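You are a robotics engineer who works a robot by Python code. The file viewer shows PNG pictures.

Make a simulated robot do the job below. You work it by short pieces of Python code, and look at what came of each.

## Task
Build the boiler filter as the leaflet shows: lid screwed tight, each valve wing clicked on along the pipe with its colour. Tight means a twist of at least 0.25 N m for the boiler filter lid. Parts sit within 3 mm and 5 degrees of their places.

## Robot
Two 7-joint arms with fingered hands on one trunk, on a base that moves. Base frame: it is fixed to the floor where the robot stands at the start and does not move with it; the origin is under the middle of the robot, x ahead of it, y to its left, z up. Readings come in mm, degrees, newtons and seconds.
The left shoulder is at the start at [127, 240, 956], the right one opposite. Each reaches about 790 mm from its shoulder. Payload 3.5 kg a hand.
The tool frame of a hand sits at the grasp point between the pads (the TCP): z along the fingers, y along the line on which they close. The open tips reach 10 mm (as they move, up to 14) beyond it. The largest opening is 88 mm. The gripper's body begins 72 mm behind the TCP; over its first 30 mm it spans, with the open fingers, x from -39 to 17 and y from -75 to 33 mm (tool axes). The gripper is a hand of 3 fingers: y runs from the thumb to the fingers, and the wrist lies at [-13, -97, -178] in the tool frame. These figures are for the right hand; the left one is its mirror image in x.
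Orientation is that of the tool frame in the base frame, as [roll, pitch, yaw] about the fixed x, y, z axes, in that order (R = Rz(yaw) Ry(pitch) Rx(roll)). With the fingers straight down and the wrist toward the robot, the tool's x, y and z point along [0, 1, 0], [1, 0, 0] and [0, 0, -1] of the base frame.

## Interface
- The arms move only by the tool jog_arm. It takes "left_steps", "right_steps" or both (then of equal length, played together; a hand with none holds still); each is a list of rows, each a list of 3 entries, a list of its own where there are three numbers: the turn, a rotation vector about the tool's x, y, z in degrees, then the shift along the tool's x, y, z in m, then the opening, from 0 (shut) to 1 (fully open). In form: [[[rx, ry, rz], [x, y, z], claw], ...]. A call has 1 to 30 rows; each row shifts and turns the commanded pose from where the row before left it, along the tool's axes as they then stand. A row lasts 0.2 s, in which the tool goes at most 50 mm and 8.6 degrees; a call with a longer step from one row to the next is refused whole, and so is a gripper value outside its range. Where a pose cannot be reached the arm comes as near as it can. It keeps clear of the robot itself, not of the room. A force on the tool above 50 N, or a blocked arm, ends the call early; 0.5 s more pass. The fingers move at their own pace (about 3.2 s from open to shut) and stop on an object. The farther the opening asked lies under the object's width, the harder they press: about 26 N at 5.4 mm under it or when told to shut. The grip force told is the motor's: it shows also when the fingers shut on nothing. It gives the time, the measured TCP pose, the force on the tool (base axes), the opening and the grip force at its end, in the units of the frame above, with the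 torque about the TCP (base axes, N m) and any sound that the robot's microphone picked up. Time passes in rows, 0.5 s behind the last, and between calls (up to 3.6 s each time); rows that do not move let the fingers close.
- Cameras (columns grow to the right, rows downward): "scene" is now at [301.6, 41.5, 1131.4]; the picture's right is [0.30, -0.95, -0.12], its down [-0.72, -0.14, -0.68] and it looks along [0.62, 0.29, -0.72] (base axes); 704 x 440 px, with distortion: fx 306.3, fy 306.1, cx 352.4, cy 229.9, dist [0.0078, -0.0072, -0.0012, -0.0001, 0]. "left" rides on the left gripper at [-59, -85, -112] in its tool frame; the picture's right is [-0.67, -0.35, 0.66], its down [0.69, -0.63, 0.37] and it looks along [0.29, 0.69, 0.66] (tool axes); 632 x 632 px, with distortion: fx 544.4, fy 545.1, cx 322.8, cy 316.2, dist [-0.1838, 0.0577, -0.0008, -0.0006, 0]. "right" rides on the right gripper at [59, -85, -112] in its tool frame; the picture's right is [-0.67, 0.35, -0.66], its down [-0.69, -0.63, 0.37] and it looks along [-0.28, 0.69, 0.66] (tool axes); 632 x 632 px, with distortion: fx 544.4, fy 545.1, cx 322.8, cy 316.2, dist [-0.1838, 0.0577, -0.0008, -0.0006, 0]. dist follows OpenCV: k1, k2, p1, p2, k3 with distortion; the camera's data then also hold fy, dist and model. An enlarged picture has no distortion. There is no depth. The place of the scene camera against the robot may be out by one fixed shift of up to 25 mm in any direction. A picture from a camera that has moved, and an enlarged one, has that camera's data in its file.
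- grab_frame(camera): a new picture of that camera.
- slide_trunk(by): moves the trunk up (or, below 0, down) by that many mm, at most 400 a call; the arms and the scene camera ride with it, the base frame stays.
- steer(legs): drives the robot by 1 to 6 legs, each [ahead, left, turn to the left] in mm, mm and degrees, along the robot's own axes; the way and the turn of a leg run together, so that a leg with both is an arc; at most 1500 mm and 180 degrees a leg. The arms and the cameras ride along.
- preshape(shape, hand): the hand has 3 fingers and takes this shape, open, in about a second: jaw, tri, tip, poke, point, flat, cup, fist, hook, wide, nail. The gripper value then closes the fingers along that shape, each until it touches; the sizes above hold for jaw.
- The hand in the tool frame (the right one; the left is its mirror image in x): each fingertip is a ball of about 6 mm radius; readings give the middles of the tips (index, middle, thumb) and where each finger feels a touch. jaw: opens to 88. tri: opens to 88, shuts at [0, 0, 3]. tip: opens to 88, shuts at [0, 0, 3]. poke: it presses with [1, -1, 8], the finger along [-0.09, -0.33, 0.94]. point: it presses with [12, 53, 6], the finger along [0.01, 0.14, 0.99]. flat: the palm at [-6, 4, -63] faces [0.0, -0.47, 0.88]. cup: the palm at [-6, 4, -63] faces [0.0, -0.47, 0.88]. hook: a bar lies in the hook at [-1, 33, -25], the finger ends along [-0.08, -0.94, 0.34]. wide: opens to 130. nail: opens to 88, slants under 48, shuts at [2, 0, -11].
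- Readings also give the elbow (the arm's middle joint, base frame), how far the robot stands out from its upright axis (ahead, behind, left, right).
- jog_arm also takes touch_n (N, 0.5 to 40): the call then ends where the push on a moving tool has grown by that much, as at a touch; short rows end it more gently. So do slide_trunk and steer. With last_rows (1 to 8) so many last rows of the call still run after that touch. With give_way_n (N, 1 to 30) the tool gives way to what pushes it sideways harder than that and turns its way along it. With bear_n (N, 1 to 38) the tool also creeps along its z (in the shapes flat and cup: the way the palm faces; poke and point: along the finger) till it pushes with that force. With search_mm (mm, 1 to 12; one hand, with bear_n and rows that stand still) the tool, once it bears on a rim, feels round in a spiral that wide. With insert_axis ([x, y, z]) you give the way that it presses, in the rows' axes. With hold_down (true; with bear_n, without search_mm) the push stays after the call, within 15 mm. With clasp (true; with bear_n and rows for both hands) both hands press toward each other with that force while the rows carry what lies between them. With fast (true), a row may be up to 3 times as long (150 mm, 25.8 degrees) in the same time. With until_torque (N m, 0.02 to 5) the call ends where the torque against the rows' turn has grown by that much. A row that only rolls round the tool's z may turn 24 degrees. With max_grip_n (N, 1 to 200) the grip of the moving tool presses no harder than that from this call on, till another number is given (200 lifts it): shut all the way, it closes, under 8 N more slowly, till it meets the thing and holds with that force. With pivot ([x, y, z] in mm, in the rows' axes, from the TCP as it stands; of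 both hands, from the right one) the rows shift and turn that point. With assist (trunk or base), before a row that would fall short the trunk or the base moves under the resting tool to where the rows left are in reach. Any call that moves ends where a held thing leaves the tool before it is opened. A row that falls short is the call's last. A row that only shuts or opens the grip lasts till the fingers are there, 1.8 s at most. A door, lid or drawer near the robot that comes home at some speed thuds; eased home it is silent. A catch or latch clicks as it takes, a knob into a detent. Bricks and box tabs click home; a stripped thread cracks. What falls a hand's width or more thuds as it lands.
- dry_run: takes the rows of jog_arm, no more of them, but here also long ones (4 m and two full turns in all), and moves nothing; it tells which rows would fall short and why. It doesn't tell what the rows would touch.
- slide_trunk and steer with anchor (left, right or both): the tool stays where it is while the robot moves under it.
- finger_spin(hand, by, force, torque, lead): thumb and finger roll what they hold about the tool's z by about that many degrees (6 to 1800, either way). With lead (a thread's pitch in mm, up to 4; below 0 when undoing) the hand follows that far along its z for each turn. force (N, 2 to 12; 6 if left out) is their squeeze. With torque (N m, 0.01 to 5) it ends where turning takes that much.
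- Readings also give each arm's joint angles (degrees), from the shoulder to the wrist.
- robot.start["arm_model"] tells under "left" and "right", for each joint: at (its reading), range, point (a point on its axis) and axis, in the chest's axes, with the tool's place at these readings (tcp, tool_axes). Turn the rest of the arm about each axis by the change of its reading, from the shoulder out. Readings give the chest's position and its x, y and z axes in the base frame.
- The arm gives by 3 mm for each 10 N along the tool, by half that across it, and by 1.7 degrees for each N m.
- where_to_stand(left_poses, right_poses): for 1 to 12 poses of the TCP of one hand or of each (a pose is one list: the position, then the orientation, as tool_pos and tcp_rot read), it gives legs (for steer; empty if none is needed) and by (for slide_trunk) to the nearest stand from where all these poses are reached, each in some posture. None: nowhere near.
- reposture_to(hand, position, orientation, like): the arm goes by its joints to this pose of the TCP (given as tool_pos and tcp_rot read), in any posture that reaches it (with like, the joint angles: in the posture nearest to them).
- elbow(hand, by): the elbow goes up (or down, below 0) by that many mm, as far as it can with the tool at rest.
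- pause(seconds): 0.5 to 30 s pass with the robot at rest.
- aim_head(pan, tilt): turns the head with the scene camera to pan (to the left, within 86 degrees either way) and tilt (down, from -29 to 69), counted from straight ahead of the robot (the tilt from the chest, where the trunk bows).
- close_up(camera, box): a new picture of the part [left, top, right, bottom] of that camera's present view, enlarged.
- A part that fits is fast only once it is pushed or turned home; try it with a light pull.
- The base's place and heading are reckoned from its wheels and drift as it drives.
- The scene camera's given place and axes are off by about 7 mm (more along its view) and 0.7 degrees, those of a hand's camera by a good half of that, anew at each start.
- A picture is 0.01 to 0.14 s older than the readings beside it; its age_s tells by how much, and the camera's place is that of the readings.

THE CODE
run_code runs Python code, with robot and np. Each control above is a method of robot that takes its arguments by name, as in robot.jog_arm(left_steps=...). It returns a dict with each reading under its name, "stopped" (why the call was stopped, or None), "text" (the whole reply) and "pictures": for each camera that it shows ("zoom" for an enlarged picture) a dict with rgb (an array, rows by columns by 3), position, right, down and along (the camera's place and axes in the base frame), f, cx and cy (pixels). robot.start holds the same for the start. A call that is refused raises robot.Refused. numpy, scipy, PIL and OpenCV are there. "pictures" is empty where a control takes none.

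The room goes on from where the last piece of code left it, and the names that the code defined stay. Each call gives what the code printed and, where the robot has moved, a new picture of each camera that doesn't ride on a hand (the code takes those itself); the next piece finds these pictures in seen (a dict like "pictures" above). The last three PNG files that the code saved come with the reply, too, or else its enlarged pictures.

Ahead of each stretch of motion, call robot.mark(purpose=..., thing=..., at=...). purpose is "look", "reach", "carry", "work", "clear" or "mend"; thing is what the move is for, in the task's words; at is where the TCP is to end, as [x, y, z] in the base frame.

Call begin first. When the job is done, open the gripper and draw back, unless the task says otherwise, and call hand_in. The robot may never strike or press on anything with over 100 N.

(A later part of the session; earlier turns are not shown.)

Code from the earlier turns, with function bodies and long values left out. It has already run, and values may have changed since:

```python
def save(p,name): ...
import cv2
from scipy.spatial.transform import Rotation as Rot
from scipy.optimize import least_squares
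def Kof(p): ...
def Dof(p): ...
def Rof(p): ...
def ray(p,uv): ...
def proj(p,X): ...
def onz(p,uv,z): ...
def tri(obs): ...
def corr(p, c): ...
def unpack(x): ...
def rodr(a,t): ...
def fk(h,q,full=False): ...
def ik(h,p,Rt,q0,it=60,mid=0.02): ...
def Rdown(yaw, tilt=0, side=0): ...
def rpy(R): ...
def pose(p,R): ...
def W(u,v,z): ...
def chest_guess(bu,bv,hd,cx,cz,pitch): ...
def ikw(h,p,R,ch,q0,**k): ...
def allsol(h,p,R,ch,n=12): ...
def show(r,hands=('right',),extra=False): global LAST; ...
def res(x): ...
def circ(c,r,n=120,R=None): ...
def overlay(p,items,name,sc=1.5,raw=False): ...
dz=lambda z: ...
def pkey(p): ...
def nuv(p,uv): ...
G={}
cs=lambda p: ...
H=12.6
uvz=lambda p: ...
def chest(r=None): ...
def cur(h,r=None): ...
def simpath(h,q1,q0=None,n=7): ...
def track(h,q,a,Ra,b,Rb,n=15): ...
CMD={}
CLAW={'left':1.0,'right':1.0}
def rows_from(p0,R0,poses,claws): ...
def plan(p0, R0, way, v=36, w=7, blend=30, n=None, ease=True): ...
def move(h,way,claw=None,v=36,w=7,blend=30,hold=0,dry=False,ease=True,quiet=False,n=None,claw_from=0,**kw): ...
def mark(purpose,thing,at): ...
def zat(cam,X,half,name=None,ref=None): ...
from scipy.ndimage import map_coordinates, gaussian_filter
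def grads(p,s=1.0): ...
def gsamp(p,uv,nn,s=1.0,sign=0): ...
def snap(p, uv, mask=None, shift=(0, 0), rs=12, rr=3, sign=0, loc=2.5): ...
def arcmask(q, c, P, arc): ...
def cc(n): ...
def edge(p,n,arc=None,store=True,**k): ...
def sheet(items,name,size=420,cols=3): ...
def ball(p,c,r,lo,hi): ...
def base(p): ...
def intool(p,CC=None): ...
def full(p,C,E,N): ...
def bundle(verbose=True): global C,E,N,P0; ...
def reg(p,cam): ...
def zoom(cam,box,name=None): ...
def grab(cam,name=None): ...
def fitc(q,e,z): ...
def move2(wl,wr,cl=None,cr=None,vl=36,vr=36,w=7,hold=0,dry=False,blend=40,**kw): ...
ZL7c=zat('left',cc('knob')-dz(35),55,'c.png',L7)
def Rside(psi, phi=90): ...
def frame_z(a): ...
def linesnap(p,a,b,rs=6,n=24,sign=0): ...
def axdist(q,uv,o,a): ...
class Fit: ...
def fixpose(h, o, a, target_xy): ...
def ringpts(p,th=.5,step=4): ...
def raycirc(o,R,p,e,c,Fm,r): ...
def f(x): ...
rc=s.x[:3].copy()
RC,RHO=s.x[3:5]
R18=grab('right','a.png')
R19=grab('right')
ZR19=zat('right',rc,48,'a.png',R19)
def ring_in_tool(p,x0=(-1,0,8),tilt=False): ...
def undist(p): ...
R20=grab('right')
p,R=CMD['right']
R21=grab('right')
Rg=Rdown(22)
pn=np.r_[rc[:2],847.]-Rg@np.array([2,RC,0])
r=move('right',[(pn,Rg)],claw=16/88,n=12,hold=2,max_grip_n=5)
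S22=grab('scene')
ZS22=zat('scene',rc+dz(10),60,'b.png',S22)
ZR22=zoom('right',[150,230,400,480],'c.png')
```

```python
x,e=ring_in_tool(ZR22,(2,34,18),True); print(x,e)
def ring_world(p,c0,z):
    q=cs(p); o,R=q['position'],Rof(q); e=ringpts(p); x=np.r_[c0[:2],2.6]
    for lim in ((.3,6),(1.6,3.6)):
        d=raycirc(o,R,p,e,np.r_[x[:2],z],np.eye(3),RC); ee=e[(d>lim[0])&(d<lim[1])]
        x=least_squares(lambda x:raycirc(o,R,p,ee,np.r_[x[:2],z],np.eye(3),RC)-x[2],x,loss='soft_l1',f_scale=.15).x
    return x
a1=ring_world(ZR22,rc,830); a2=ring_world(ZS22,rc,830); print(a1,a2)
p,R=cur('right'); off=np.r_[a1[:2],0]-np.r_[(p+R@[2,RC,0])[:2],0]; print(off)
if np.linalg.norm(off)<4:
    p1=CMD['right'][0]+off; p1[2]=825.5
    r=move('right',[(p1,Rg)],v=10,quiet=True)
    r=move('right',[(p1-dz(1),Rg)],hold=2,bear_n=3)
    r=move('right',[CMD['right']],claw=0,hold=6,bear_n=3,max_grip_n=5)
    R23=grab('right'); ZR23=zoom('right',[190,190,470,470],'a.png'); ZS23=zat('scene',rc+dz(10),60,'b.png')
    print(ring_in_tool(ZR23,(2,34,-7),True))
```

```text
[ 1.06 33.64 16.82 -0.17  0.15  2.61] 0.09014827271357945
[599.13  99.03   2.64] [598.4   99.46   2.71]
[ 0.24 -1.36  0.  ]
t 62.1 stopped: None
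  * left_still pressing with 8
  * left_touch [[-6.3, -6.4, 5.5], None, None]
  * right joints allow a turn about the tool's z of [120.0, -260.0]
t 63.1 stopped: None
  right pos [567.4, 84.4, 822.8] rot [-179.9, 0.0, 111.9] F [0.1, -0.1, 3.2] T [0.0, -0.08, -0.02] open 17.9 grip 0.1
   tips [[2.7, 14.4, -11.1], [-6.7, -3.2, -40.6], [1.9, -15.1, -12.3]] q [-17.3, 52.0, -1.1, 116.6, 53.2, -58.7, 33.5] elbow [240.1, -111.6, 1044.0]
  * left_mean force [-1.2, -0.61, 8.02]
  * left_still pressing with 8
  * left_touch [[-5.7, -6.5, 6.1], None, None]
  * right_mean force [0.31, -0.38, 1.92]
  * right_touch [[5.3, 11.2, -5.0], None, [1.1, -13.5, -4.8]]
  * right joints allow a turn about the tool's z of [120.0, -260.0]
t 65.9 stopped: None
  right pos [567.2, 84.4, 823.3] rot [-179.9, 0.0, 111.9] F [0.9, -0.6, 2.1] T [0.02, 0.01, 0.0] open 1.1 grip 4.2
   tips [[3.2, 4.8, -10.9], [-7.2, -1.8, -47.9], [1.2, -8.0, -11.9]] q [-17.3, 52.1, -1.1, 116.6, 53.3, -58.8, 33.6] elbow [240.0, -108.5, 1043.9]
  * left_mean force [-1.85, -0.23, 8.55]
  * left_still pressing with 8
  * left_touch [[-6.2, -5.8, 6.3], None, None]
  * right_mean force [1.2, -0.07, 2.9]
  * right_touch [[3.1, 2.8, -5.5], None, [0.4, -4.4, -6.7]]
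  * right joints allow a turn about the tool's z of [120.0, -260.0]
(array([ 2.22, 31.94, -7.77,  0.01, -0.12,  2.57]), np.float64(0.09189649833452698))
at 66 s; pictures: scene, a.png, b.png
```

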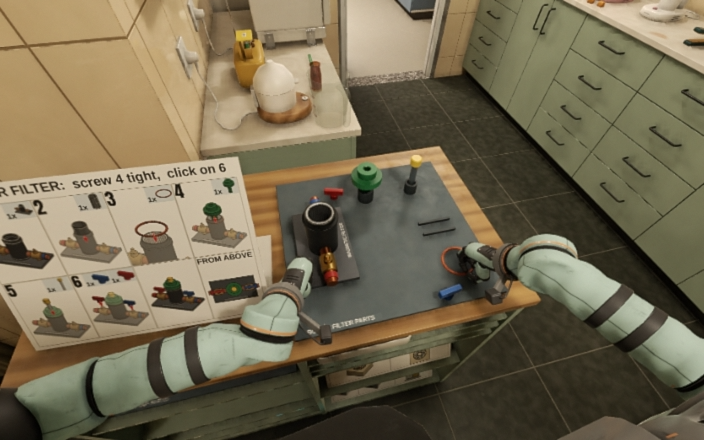

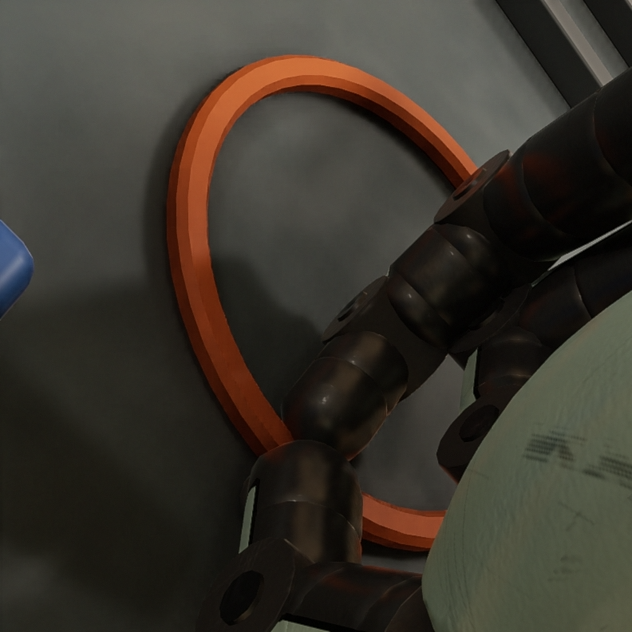

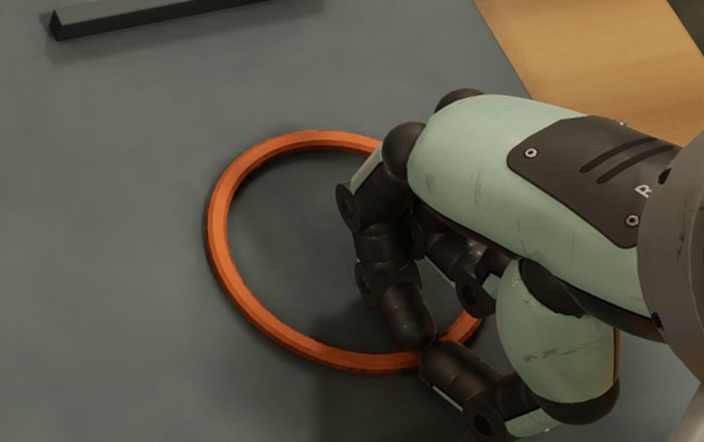

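```python
Ri=Rdown(H+72)
mark('carry','O-ring',np.r_[G['body'],940]-Ri@np.array([2.2,32,0]))
p,R=CMD['right']
r=move('right',[(p+dz(24),R)],v=8)
R24=grab('right'); ZR24=zoom('right',[190,190,470,470],'a.png'); ZS24=zat('scene',rc+dz(20),60,'b.png')
print(ring_in_tool(ZR24,(2,32,-7.5),True))
```

```text
t 67.4 stopped: None
  right pos [568.1, 82.8, 845.4] rot [-179.8, 0.0, 111.9] F [0.8, -0.9, -0.3] T [-0.01, 0.01, -0.02] open 0.7 grip 4.9
   tips [[2.7, 5.0, -10.0], [-7.2, -1.8, -47.9], [1.2, -8.0, -11.9]] q [-17.9, 54.7, 1.0, 119.8, 56.2, -61.6, 36.3] elbow [242.3, -118.7, 1054.5]
  * left_still pressing with 8
  * left_touch [[-5.6, -6.7, 6.6], None, None]
  * right_touch [[2.2, 0.8, -6.5], None, [1.2, -4.3, -6.7]]
  * right joints allow a turn about the tool's z of [140.0, -260.0]
(array([  5.61,  22.91, -15.98,   6.24, -12.81,   2.34]), np.float64(0.18293565775068393))
at 67 s; pictures: scene, a.png, b.png
```

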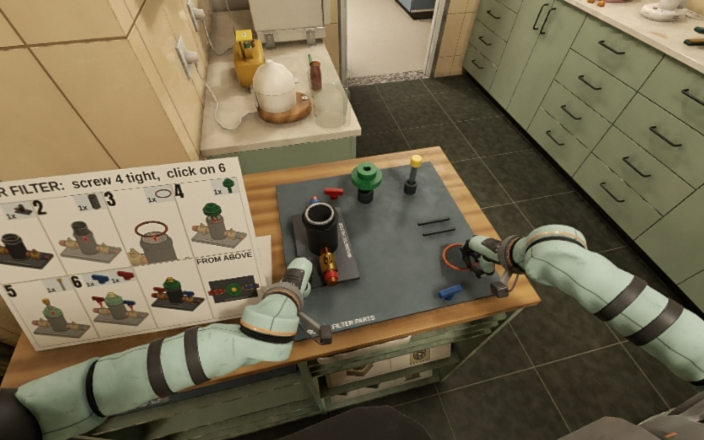

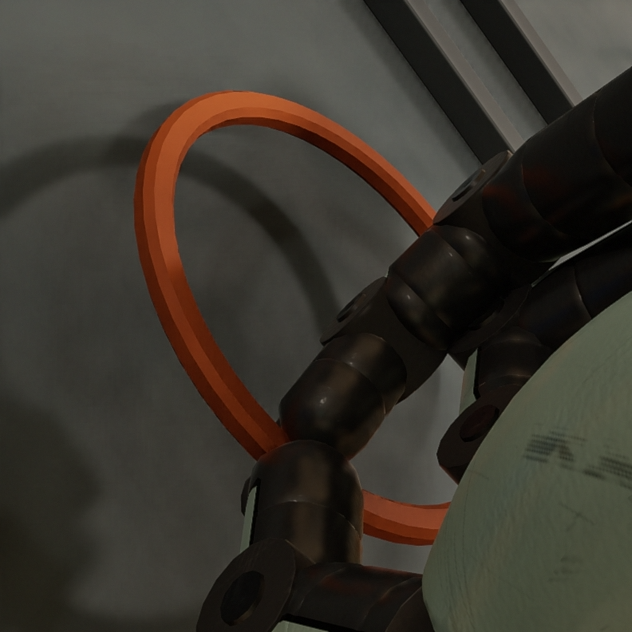

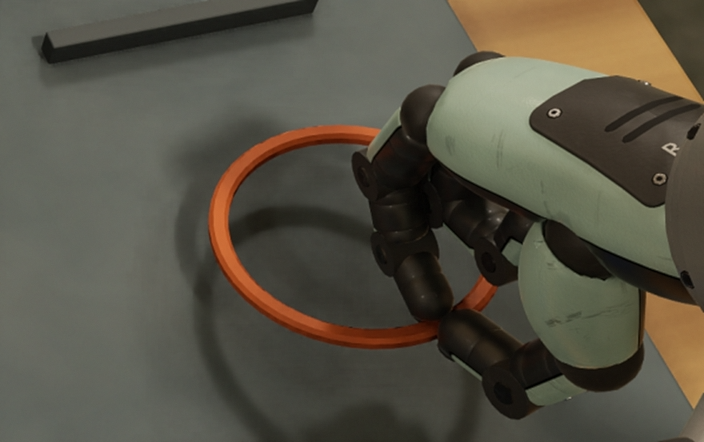

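```python
def ringfit(views,starts,prior=None):
    # views: list of (pic,o,R); x=(c, rotvec xy, rho)
    Es=[ringpts(p,step=6) for p,o,R in views]; best=None
    fm=lambda x:Rot.from_rotvec([x[3],x[4],0],degrees=True).as_matrix()
    for x0 in starts:
        x=np.array(x0,float)
        for fs in (2,.5,.12):
            s=least_squares(lambda x:np.concatenate([raycirc(o,R,p,e,x[:3],fm(x),RC)-(2.62 if p['cam']!='s' else 2.7) for (p,o,R),e in zip(views,Es)]),x,loss='cauchy',f_scale=fs); x=s.x
        if best is None or s.cost<best.cost: best=s
    return best.x,np.median(np.abs(best.fun)),np.mean(np.abs(best.fun)<.3)
def tv(p): q=intool(p); return (p,q['position'],Rof(q))
def wv(p): q=cs(p); return (p,q['position'],Rof(q))
def wv_tool(p):
    q=cs(p); t,R=cur('right',p['rd']); return (p,R.T@(q['position']-t),R.T@Rof(q))
st=[(2,-2+34*np.cos(np.radians(a)),-7.5+34*np.sin(np.radians(a)),a,b) for a in (5,15,25) for b in (-8,8)]
print(ringfit([tv(ZR24)],st)); print(ringfit([wv_tool(ZS24)],st)); print(ringfit([tv(ZR23)],[(2,32,-7,0,0)]))
```

```text
(array([ 3.16, 31.68, -1.67,  9.79, -4.1 ]), np.float64(0.1330206395139064), np.float64(0.5910780669144982))
(array([ 2.39, 34.19,  1.49,  8.8 , -3.73]), np.float64(0.11807401979389232), np.float64(0.8160919540229885))
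(array([ 2.18, 32.08, -7.59, -0.01,  0.01]), np.float64(0.07156318620870117), np.float64(0.735973597359736))
at 67 s; pictures: none, as the robot has not moved
```

```python
xr=np.array([3.16,31.68,-1.67,9.79,-4.1])
Ri=Rdown(H+72)@Rot.from_rotvec([-(xr[3]-4),-xr[4],0],degrees=True).as_matrix()
pb=np.r_[G['body'],966.]-Ri@xr[:3]; print(pb)
p,R=CMD['right']
way=[(p+np.array([5,15,70]),Rdown(28)),(np.array([605,250,978.]),Rdown(62)@Rot.from_rotvec([-4,3,0],degrees=True).as_matrix()),(pb+np.array([-2,-10,14]),Ri),(pb,Ri)]
r=move('right',way,v=22,w=5,blend=45,hold=1)
R25=grab('right'); L25=grab('left'); S25=grab('scene')
ZR25=zoom('right',[180,215,460,495],'a.png'); ZL25=zoom('left',[0,0,280,280],'b.png'); ZS25=zat('scene',cc('bin')+dz(10),60,'c.png',S25)
print(ringfit([tv(ZR25)],st))
```

```text
[637.84 363.16 960.92]
t 71.9 stopped: None
  right pos [639.2, 362.9, 959.7] rot [174.3, -4.1, 174.8] F [0.3, -0.3, -1.1] T [0.01, 0.05, 0.01] open 0.1 grip 2.9
   tips [[2.7, 5.0, -10.0], [-6.8, -3.4, -45.0], [2.1, -8.3, -11.0]] q [41.0, 45.8, -28.6, 94.6, 105.4, -81.2, -6.2] elbow [474.2, 30.1, 1070.4]
  * left_still pressing with 8
  * left_touch [[-6.1, -5.9, 5.8], None, None]
  * right_touch [[-0.1, 2.0, -6.4], None, [-0.2, -3.2, -6.9]]
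  * right joints allow a turn about the tool's z of [120.0, -100.0]
(array([ 40.22, -65.2 , -92.16,  -3.95,  53.1 ]), np.float64(0.013472575630010919), np.float64(1.0))
at 72 s; pictures: scene, a.png, b.png, c.png
```

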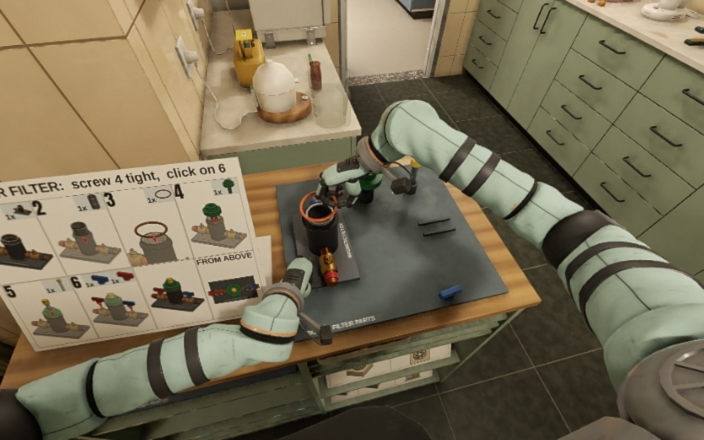

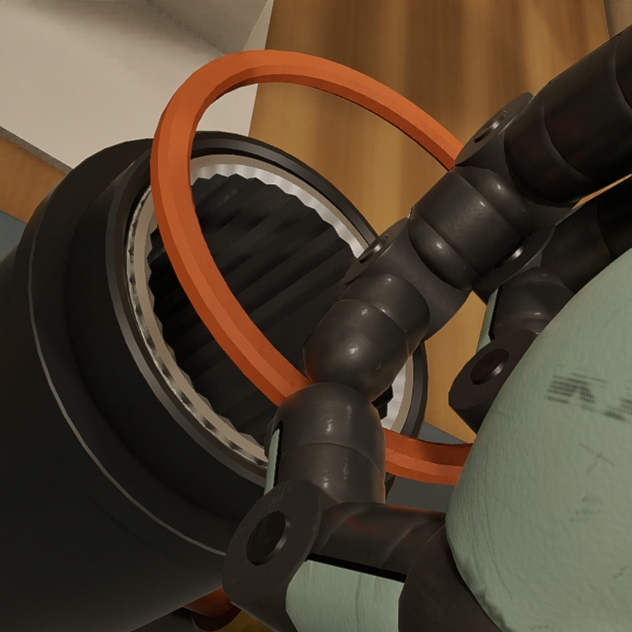

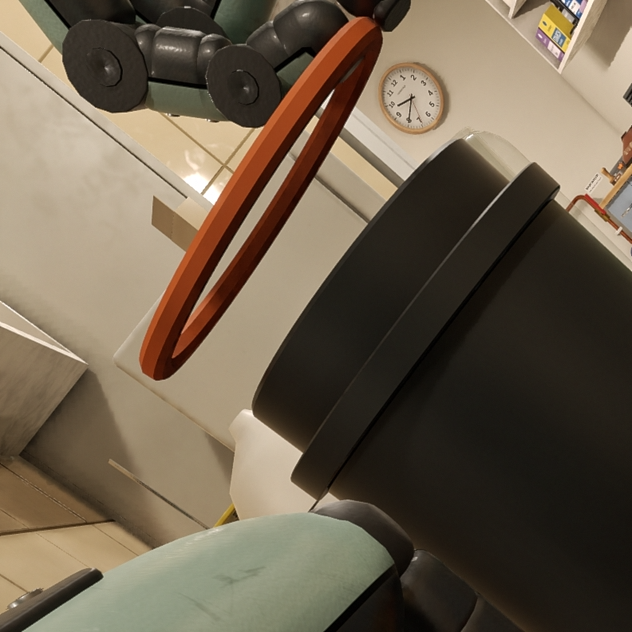

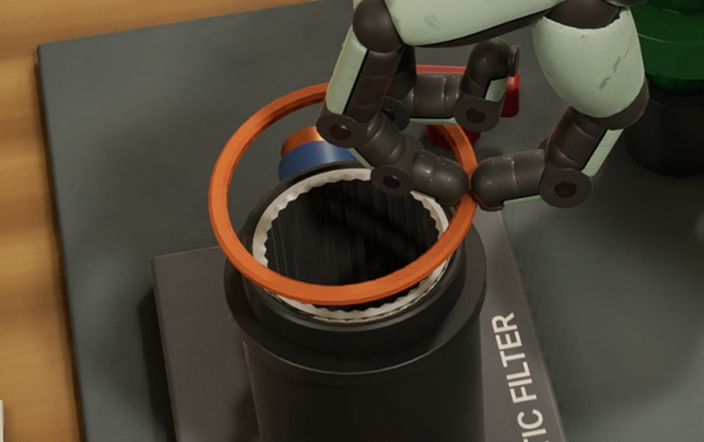

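```python
_res=Fit.res
def res2(s,v):
    obs=s.ob; out=[]
    for ob in obs:
        if ob[0]=='t':
            t,p,n,z,r,e,th=ob; c,R=s.cam(p,v); o,Fm=s.pose(n,v); out.append(raycirc(c,R,p,e,o,Fm,v['RC'])-s.g(r,v))
        else:
            s.ob=[ob]; out+=_res(s,v)
    s.ob=obs; return out
Fit.res=res2
def torus(s,p,n,rho='rho',win=2.5):
    c,R=s.cam(p); o,Fm=s.pose(n); th=np.linspace(0,2*np.pi,72,endpoint=False)
    P=s.cpts(n,0,'RC',th); T=np.c_[-np.sin(th),np.cos(th),0*th]@Fm.T; m=np.cross(P-c,T); sn=np.linalg.norm(m,axis=1)/np.linalg.norm(P-c,axis=1); m/=np.linalg.norm(m,axis=1)[:,None]
    im=gaussian_filter(p['rgb'].astype(np.float32),(.7,.7,0)); col=(im[...,0]-im[...,1])/(im[...,0]+im[...,1]+30); out=[]
    ts=np.arange(2.5-win,2.5+win+.01,.05); Hh,Ww=col.shape
    for sg in (1,-1):
        for Pi,mi,k in zip(P,m,sn):
            if k<.5: continue
            uv=s.pj(p,Pi+sg*ts[:,None]*mi)
            if uv.min()<2 or uv[:,0].max()>Ww-3 or uv[:,1].max()>Hh-3: continue
            cv=map_coordinates(col,[uv[:,1],uv[:,0]],order=1); j=np.where((cv[:-1]>.24)&(cv[1:]<=.24))[0]
            if len(j)!=1: continue
            nn=uv[-1]-uv[0]; nn/=np.linalg.norm(nn); g=gsamp(p,uv,nn[None]); g[np.abs(ts-ts[j[0]])>.35]=0
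            out.append(uv[g.argmax()])
    s.ob.append(['t',p,n,0,rho,np.array(out),None])
Fit.torus=torus
def bodyfit(zl,zr,zs,rs=9):
    F=Fit(); F.obj('B',cc('bin'),(0,0,0),st=0)
    F.par(rn=(30.92,.1),nt=(.1,.3),rsh=(36.44,.1),rbo=(33.92,.1),sh=(-13,1.5),rin=(27.9,.1))
    if zl is not None:
        F.line(zl,'B',-2,-9,'rn',rs=rs);F.line(zl,'B',-22,-36,'rbo',sides=(1,),rs=rs);F.circle(zl,'B','nt','rn',(-75,75),rs=rs,rr=1)
    return F
F=bodyfit(ZL25,ZR25,ZS25)
p,R=cur('right'); a=-(R@Rot.from_rotvec([xr[3],xr[4],0],degrees=True).as_matrix())[:,2]
F.obj('O',p+R@xr[:3],(5,5,5),np.degrees(a[:2]/a[2]),5); F.par(RC=(33.88,.1),rho=(2.55,.2))
for p in (ZL25,ZR25,ZS25): F.torus(p,'O',win=4)
F.solve(); F.ob=[o for o in F.ob if o[0]!='t']
for p in (ZL25,ZR25,ZS25): F.torus(p,'O',win=1)
F.solve(); F.view('a.png')
cl=[('B','nt','rn'),('B','sh','rsh'),('O',0,'RC'),('B',0,'rin')]
F.draw(ZR25,cl,'b.png',1.6); F.draw(ZS25,cl,'c.png',1.6)
```

```text
rn=30.90(0.08), nt=0.06(0.29), rsh=36.44(0.10), rbo=33.94(0.08), sh=-13.00(1.50), rin=27.90(0.10), l_0=-0.39(0.54), l_1=-0.46(0.06), l_2=0.80(0.30), O.x=640.47(0.84), O.y=395.64(0.87), O.z=964.17(0.33), O.tx=-6.22(0.26), O.ty=3.02(0.25), RC=33.89(0.08), rho=2.37(0.05), r_0=0.51(0.83), r_1=1.13(0.92), r_2=0.14(0.63), s_0=-0.23(0.86), s_1=-0.67(0.87), s_2=-0.34(0.88)
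rms [('lt', 'rho', 0.47), ('rt', 'rho', 0.25), ('st', 'rho', 0.75)]
rn=30.90(0.08), nt=0.06(0.29), rsh=36.44(0.10), rbo=33.94(0.08), sh=-13.00(1.50), rin=27.90(0.10), l_0=-0.42(0.54), l_1=-0.46(0.06), l_2=0.79(0.30), O.x=640.54(0.84), O.y=395.23(0.93), O.z=964.22(0.33), O.tx=-6.24(0.17), O.ty=3.03(0.25), RC=33.89(0.08), rho=2.40(0.05), r_0=0.58(0.83), r_1=0.67(0.92), r_2=0.24(0.62), s_0=-0.16(0.85), s_1=-1.06(0.93), s_2=-0.37(0.88)
rms [('lt', 'rho', 0.35), ('st', 'rho', 0.25)]
at 72 s; pictures: a.png, b.png, c.png
```

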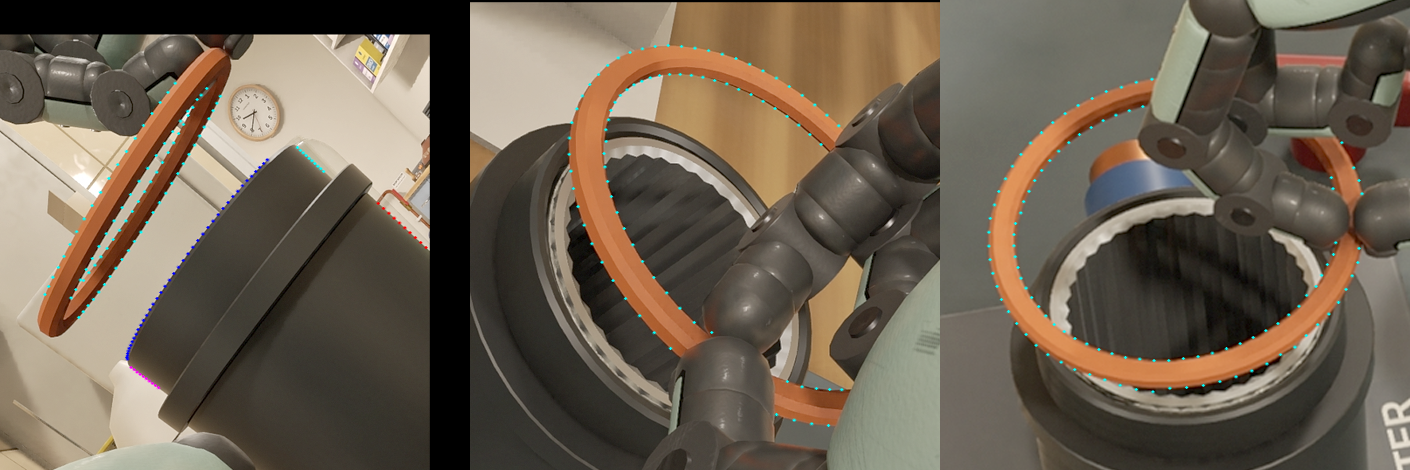

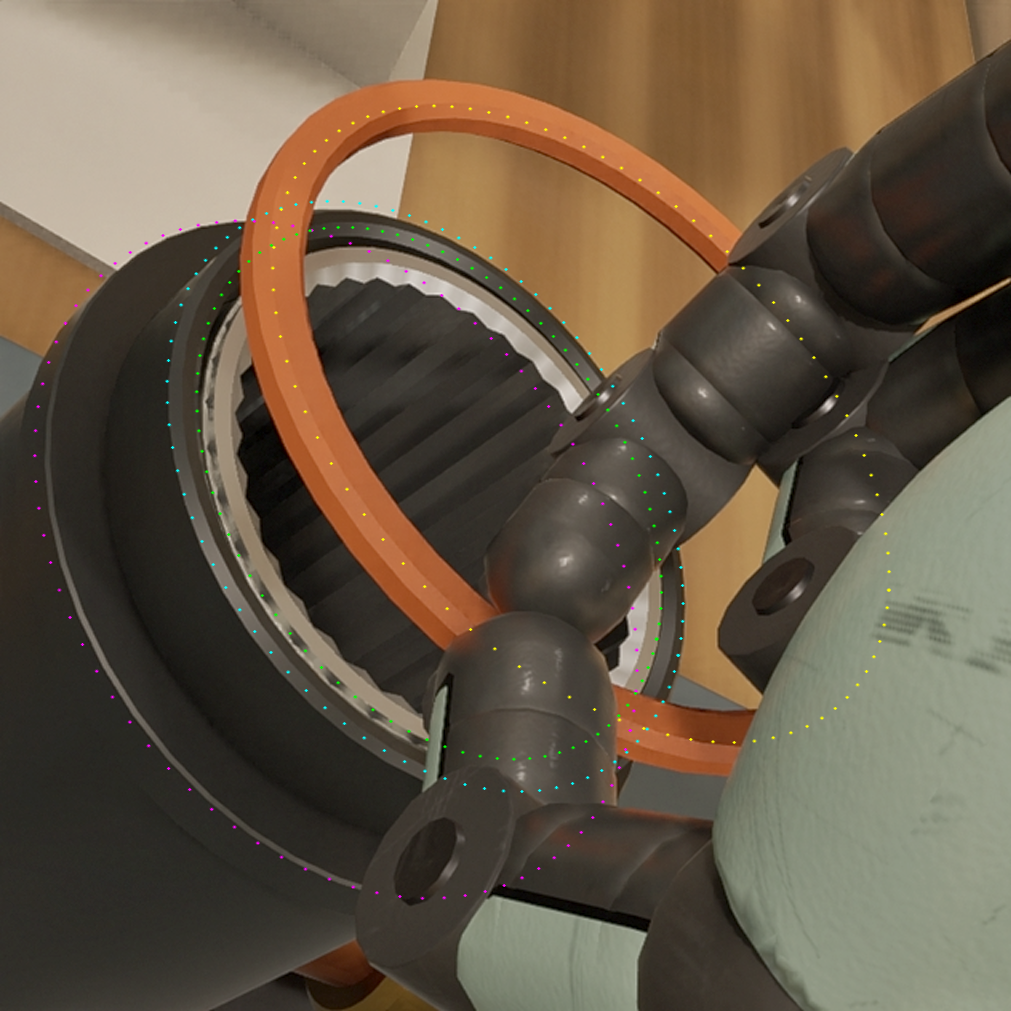

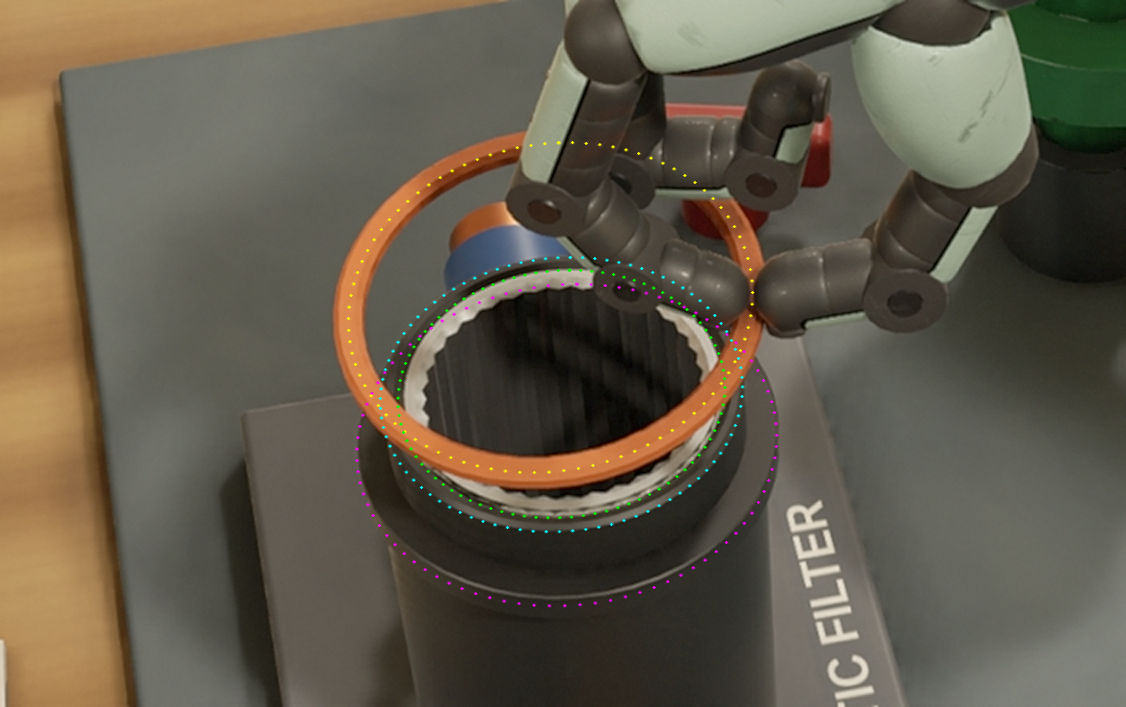

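```python
F.par(sh1=(-12,1.5),rs1=(35.7,.5),st=(-.5,1.5),rst=(27.1,.3))
F.circle(ZR25,'B','sh1','rs1',(-55,40),rs=10,rr=2,sign=1)
F.circle(ZR25,'B','nt','rn',[(185,240),(100,125)],rs=10,rr=1,sign=1)
F.seg(ZR25,'B','rbo',(140,628),(218,589))
F.circle(ZS25,'B','sh1','rs1',(-60,60),rs=6,rr=2,sign=1)
F.line(ZS25,'B',-40,-85,'rbo',rs=4)
F.solve()
F.circle(ZR25,'B','sh','rsh',(-125,-85),rs=3,rr=1,sign=1)
F.circle(ZS25,'B','sh','rsh',[(-120,-75),(75,120)],rs=2,rr=1,sign=1)
F.solve(); F.view('a.png')
o,Fm=F.pose('O'); p,R=cur('right'); print('offset',o-cc('bin'),'in tool',R.T@(o-p),np.degrees(R.T@-Fm[:,2]))
```

```text
rn=30.86(0.08), nt=0.04(0.28), rsh=36.44(0.10), rbo=33.96(0.06), sh=-13.00(1.50), rin=27.90(0.10), l_0=-0.35(0.53), l_1=-0.47(0.06), l_2=0.80(0.30), O.x=640.07(0.22), O.y=395.67(0.13), O.z=964.18(0.30), O.tx=-6.18(0.17), O.ty=2.99(0.23), RC=33.86(0.08), rho=2.39(0.05), r_0=0.15(0.25), r_1=1.48(0.38), r_2=0.09(0.40), s_0=-0.61(0.62), s_1=-0.79(0.10), s_2=-0.38(0.73), sh1=-11.18(0.50), rs1=36.03(0.27), st=-0.50(1.50), rst=27.10(0.30)
rms [('lt', 'rho', 0.36), ('rt', 'rho', 0.18), ('st', 'rho', 0.27)]
rn=30.86(0.08), nt=0.01(0.29), rsh=36.47(0.07), rbo=33.96(0.06), sh=-11.87(0.37), rin=27.90(0.10), l_0=-0.33(0.53), l_1=-0.47(0.06), l_2=0.78(0.30), O.x=639.93(0.16), O.y=395.67(0.13), O.z=964.12(0.30), O.tx=-6.17(0.17), O.ty=2.95(0.22), RC=33.86(0.08), rho=2.39(0.05), r_0=-0.02(0.14), r_1=1.26(0.26), r_2=0.23(0.35), s_0=-0.55(0.58), s_1=-0.74(0.09), s_2=-0.69(0.70), sh1=-11.26(0.49), rs1=36.14(0.25), st=-0.50(1.50), rst=27.10(0.30)
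rms [('lt', 'rho', 0.36), ('rt', 'rho', 0.18), ('st', 'rho', 0.27)]
offset [ 2.04  1.04 19.32] in tool [ 2.56 32.97 -0.97] [-10.44  -7.94  55.77]
at 72 s; pictures: a.png
```

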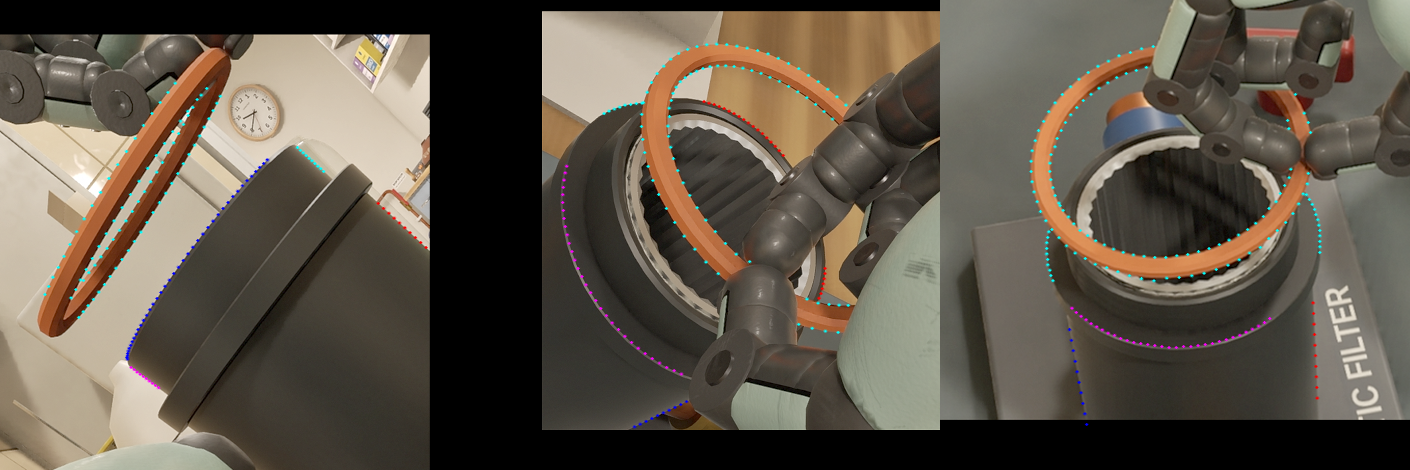

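```python
def retarget(h,o,a,o2,a2):
    p,R=CMD[h]; a2=np.array(a2,float)/np.linalg.norm(a2); Q=Rot.from_rotvec(np.cross(a,a2)).as_matrix()
    pm=cur(h)[0]
    return p+(np.array(o2)+Q@(pm-o)-pm),Q@R
at=np.array([np.radians(.6),np.radians(2),1])
p1,R1=retarget('right',o,Fm[:,2],np.r_[G['body'],950.8],at); print(p1-CMD['right'][0])
r=move('right',[(p1,R1)],v=6,w=2.5)
def ringmeas(o0,t0):
    global ZLr,ZRr_,ZSr
    ZRr_=zoom('right',[180,215,460,495]); ZLr=zoom('left',[0,0,280,280]); ZSr=zat('scene',cc('bin')-dz(10),60)
    F=bodyfit(ZLr,None,None); F.ob=[x for x in F.ob if x[0]=='s']
    F.obj('O',o0,(5,5,5),t0,5); F.par(RC=(33.87,.05),rho=(2.4,.1),sh1=(-11.26,.2),rs1=(36.14,.1),sh=(-11.87,.2))
    F.circle(ZLr,'B','sh','rsh',(-70,70),rs=8,rr=1)
    F.circle(ZRr_,'B','sh1','rs1',(-55,40),rs=10,rr=2,sign=1); F.circle(ZSr,'B','sh1','rs1',(-60,60),rs=6,rr=2,sign=1); F.line(ZSr,'B',-40,-85,'rbo',rs=4)
    F.line(ZRr_,'B',-35,-55,'rbo',rs=8)
    for p in (ZLr,ZRr_,ZSr): F.torus(p,'O',win=3)
    F.solve(False); F.ob=[o for o in F.ob if o[0]!='t']
    for p in (ZLr,ZRr_,ZSr): F.torus(p,'O',win=1)
    F.solve(); F.view('a.png'); return F
F=ringmeas(np.r_[G['body'],950.8],(.6,2)); save(ZLr,'b.png')
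o,Fm=F.pose('O'); p,R=cur('right'); print('offset',o-cc('bin'),'in tool',R.T@(o-p),np.degrees(R.T@-Fm[:,2]))
```

```text
[ -2.73  -0.96 -13.73]
t 73.4 stopped: None
  right pos [636.4, 361.7, 946.2] rot [174.0, -10.9, 174.8] F [0.4, 0.5, -0.6] T [-0.01, -0.03, 0.01] open 0.1 grip 2.9
   tips [[2.7, 5.0, -10.0], [-6.8, -3.4, -45.0], [2.1, -8.3, -11.0]] q [41.6, 44.3, -29.3, 88.7, 111.5, -83.1, -7.6] elbow [473.5, 39.5, 1067.8]
  * left_still pressing with 8
  * left_touch [[-5.8, -6.1, 6.3], None, None]
  * right_touch [[-0.8, 1.4, -5.7], None, [-0.2, -2.8, -6.7]]
  * right joints allow a turn about the tool's z of [120.0, -80.0]
rn=30.87(0.08), nt=0.10(0.30), rsh=36.43(0.10), rbo=33.85(0.06), sh=-11.64(0.33), rin=27.90(0.10), l_0=-0.24(0.53), l_1=-0.41(0.06), l_2=0.98(0.33), O.x=637.88(0.18), O.y=395.06(0.14), O.z=950.57(0.34), O.tx=0.64(0.20), O.ty=2.62(0.22), RC=33.89(0.05), rho=2.42(0.05), sh1=-11.72(0.41), rs1=36.15(0.09), r_0=-0.01(0.13), r_1=-0.49(0.35), r_2=1.50(0.49), s_0=-0.32(0.63), s_1=-0.73(0.10), s_2=-1.03(0.82)
rms [('rc', 'rs1', 0.21), ('rs', 'rbo', 0.66), ('lt', 'rho', 0.33), ('rt', 'rho', 0.31), ('st', 'rho', 0.28)]
offset [-0.    0.43  5.77] in tool [ 2.35 33.59 -0.49] [-10.43  -8.54  55.69]
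at 73 s; pictures: scene, a.png, b.png
```

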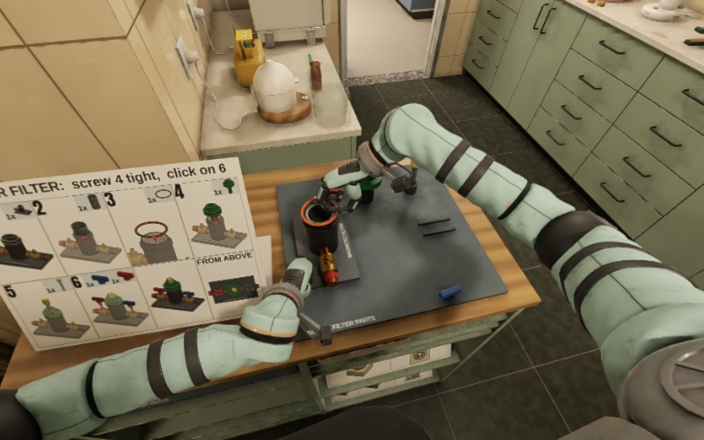

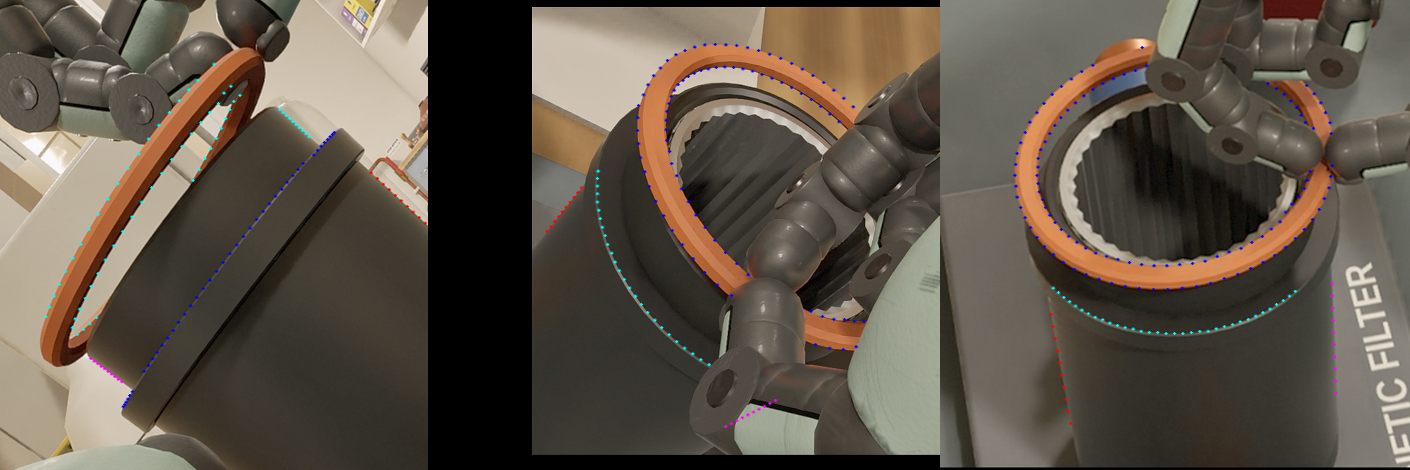

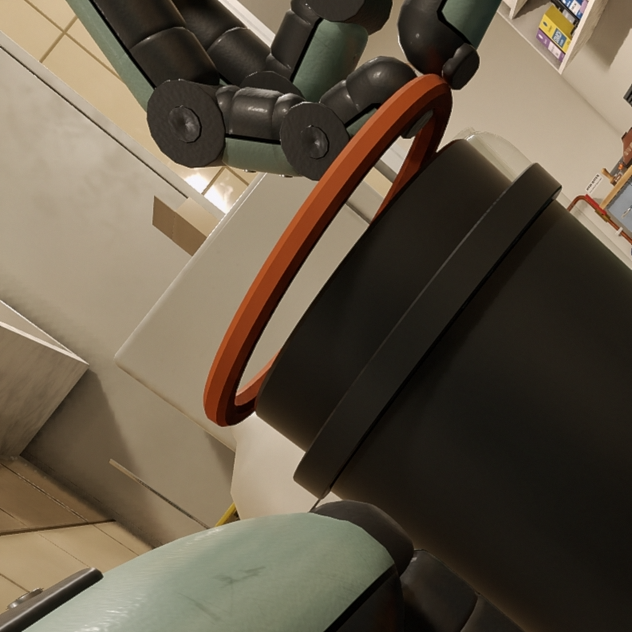

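```python
p,R=CMD['right']
r=move('right',[(p+np.array([0,-.55,-2]),R),(p+np.array([0,-.55,-5.8]),R)],v=2.5,blend=1,touch_n=2.0)
F=ringmeas(np.r_[G['body'],945.3],(.6,2.6)); save(ZLr,'b.png')
o,Fm=F.pose('O'); p,R=cur('right'); print('offset',o-cc('bin'),'in tool',R.T@(o-p),np.degrees(R.T@-Fm[:,2]))
```

```text
t 74.6 stopped: None
  right pos [637.7, 360.8, 940.1] rot [174.0, -10.9, 174.8] F [0.1, 0.2, -0.9] T [0.02, 0.01, -0.01] open 0.1 grip 3.2
   tips [[2.7, 5.0, -10.0], [-6.8, -3.4, -45.0], [2.1, -8.3, -11.0]] q [41.1, 44.1, -29.3, 88.3, 111.3, -82.8, -8.5] elbow [472.4, 35.5, 1066.2]
  * left_still pressing with 8
  * left_touch [[-6.2, -4.9, 5.5], None, None]
  * right_touch [[-0.2, 0.8, -5.5], None, [0.3, -2.7, -6.1]]
  * right joints allow a turn about the tool's z of [120.0, -80.0]
rn=30.89(0.08), nt=0.10(0.30), rsh=36.43(0.10), rbo=33.82(0.07), sh=-11.63(0.35), rin=27.90(0.10), l_0=-0.13(0.52), l_1=-0.98(0.06), l_2=0.81(0.36), O.x=637.57(0.19), O.y=394.10(0.15), O.z=945.40(0.40), O.tx=-0.05(0.38), O.ty=2.20(0.26), RC=33.89(0.05), rho=2.36(0.05), sh1=-11.79(0.45), rs1=36.12(0.10), r_0=-1.02(0.14), r_1=-3.00(0.40), r_2=3.85(0.54), s_0=-0.37(0.69), s_1=-0.59(0.11), s_2=-1.28(0.92)
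rms [('rc', 'rs1', 0.3), ('rs', 'rbo', 0.33), ('lt', 'rho', 0.4), ('rt', 'rho', 0.46), ('st', 'rho', 0.37)]
offset [-0.31 -0.53  0.59] in tool [ 4.09 33.45 -1.11] [-11.07  -8.04  55.64]
at 75 s; pictures: scene, a.png, b.png
```

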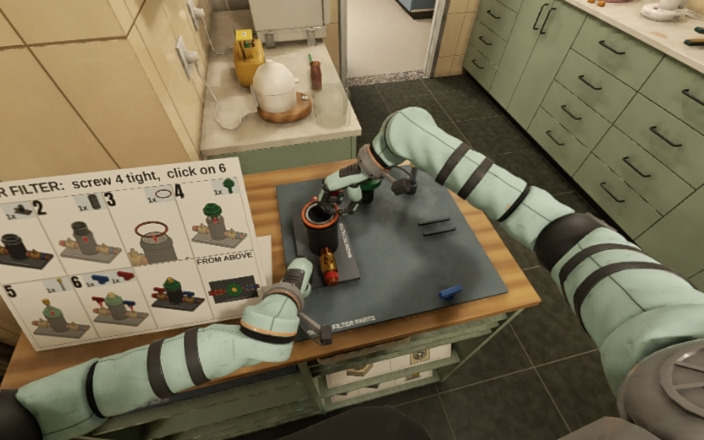

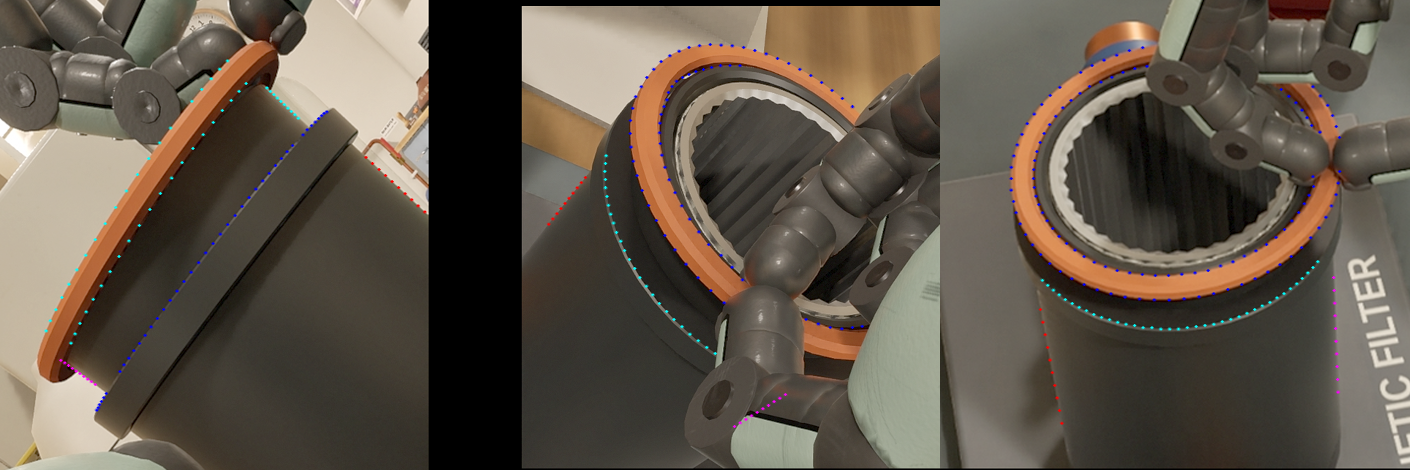

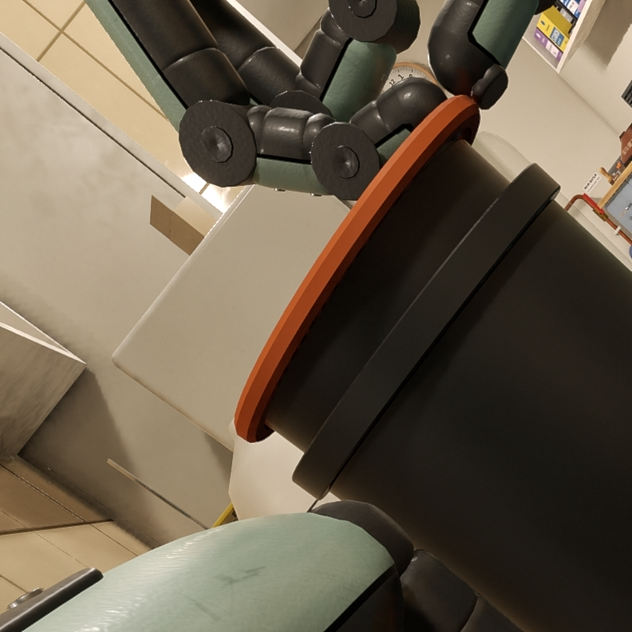

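```python
mark('clear','O-ring',CMD['right'][0])
r=move('right',[CMD['right']],claw=14/88,hold=1)
zoom('right',[180,215,460,495],'a.png'); zoom('left',[0,0,280,280],'b.png'); zat('scene',cc('bin')-dz(10),60,'c.png');
```

```text
t 76.1 stopped: None
  right pos [637.5, 361.3, 939.7] rot [174.0, -10.8, 174.8] F [-0.1, 1.0, 1.1] T [-0.04, -0.01, 0.01] open 14.2 grip 0.2
   tips [[2.0, 13.3, -10.2], [-7.6, -2.4, -40.3], [1.5, -13.4, -10.9]] q [41.1, 44.0, -29.3, 88.2, 111.1, -82.7, -8.5] elbow [468.4, 38.8, 1069.2]
  * left_mean force [-1.21, -0.56, 7.83]
  * left_still pressing with 8
  * left_touch [[-5.7, -3.5, 7.3], None, None]
  * right_mean force [0.16, 0.07, 0.01]
  * right joints allow a turn about the tool's z of [120.0, -80.0]
at 76 s; pictures: scene, a.png, b.png, c.png
```

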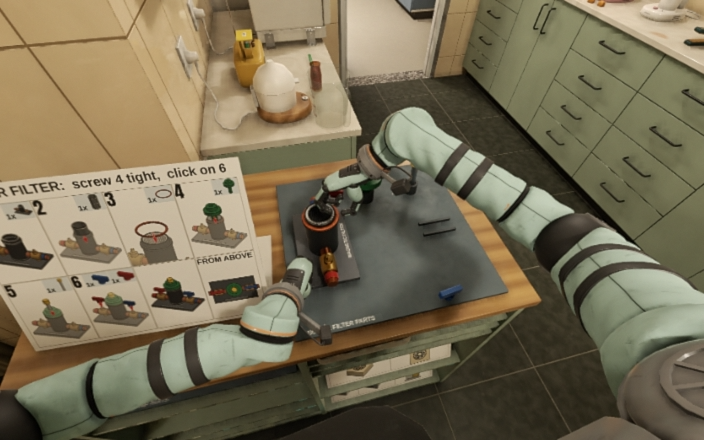

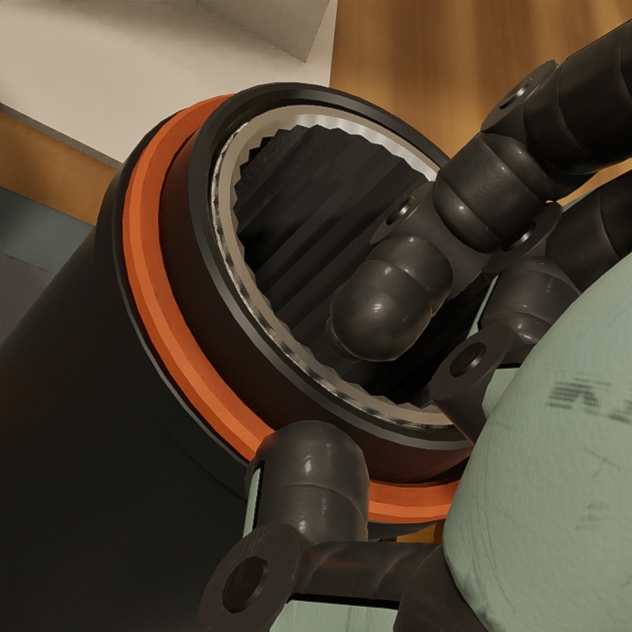

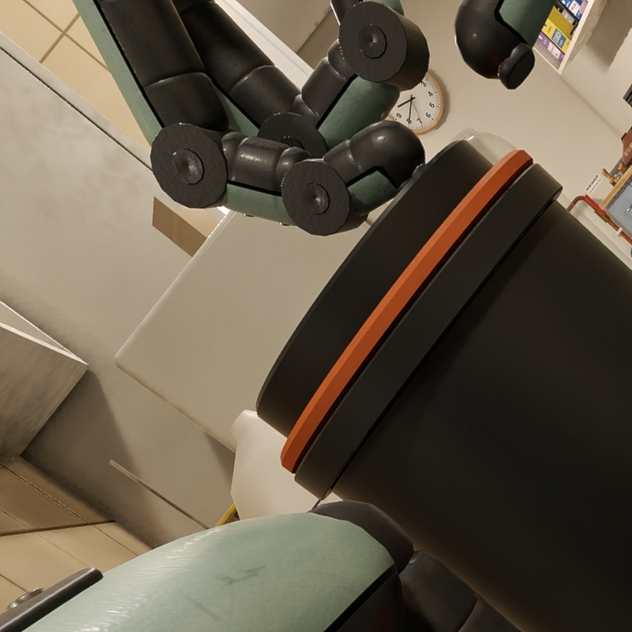

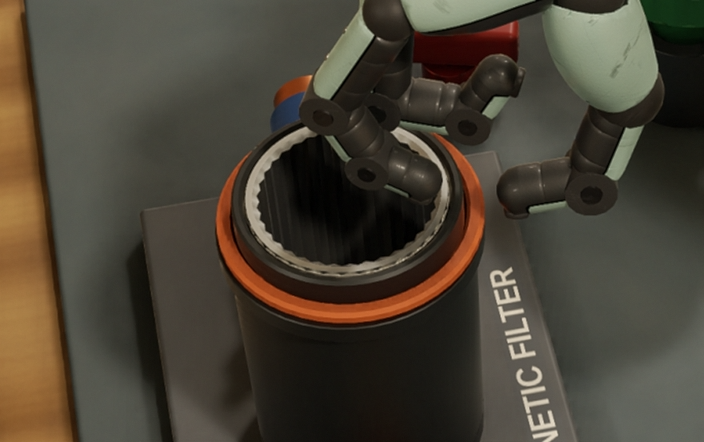

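```python
Rg=Rdown(75); pl=np.r_[G['lid'],905.]
mark('reach','boiler filter lid',pl)
p,R=CMD['right']
r=move('right',[(p+np.array([5,-3,32]),Rdown(83,3)),(pl+np.array([-25,15,72]),Rg),(pl+dz(50),Rg)],claw=1.0,claw_from=1,v=26,max_grip_n=200,quiet=True)
r=robot.preshape(shape='jaw',hand='right'); show(r)
R27=grab('right','a.png'); S27=grab('scene'); ZR27=zat('right',cc('knob')-dz(20),50,None,R27); ZS27=zat('scene',cc('knob')-dz(30),60,None,S27); ZL27=zat('left',cc('knob')-dz(45),55)
F=Fit(); F.obj('L',cc('knob'),(2,2,1),st=2)
F.par(rk=(22.76,.2),zd=(-18,3),rd=(36.5,2),zs=(-32,3),rt=(10.5,2))
cl=[('L',0,'rk'),('L','zd','rd'),('L','zs','rd'),('L',-55,'rt')]
F.draw(ZR27,cl,'b.png'); F.draw(ZL7c,cl,'c.png')
```

```text
t 78.6 stopped: None
  * left_still pressing with 8
  * left_touch [[-5.0, -4.4, 6.0], None, None]
  * right joints allow a turn about the tool's z of [150.0, -20.0]
t 79.5 stopped: None
  right pos [788.6, 293.8, 952.5] rot [179.8, -0.1, 165.2] F [-0.2, -0.1, -0.1] T [0.02, 0.0, 0.0] open 83.8 grip 0.1
   tips [[4.9, 48.5, 2.2], [-8.7, 45.5, 3.6], [0.2, -49.8, 1.3]] q [55.8, 41.5, -26.2, 54.9, 105.2, -85.5, -24.8] elbow [510.6, 77.4, 1115.0]
  * left_still pressing with 8
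  * left_touch [[-5.6, -4.9, 5.7], None, None]
at 79 s; pictures: scene, a.png, b.png, c.png
```

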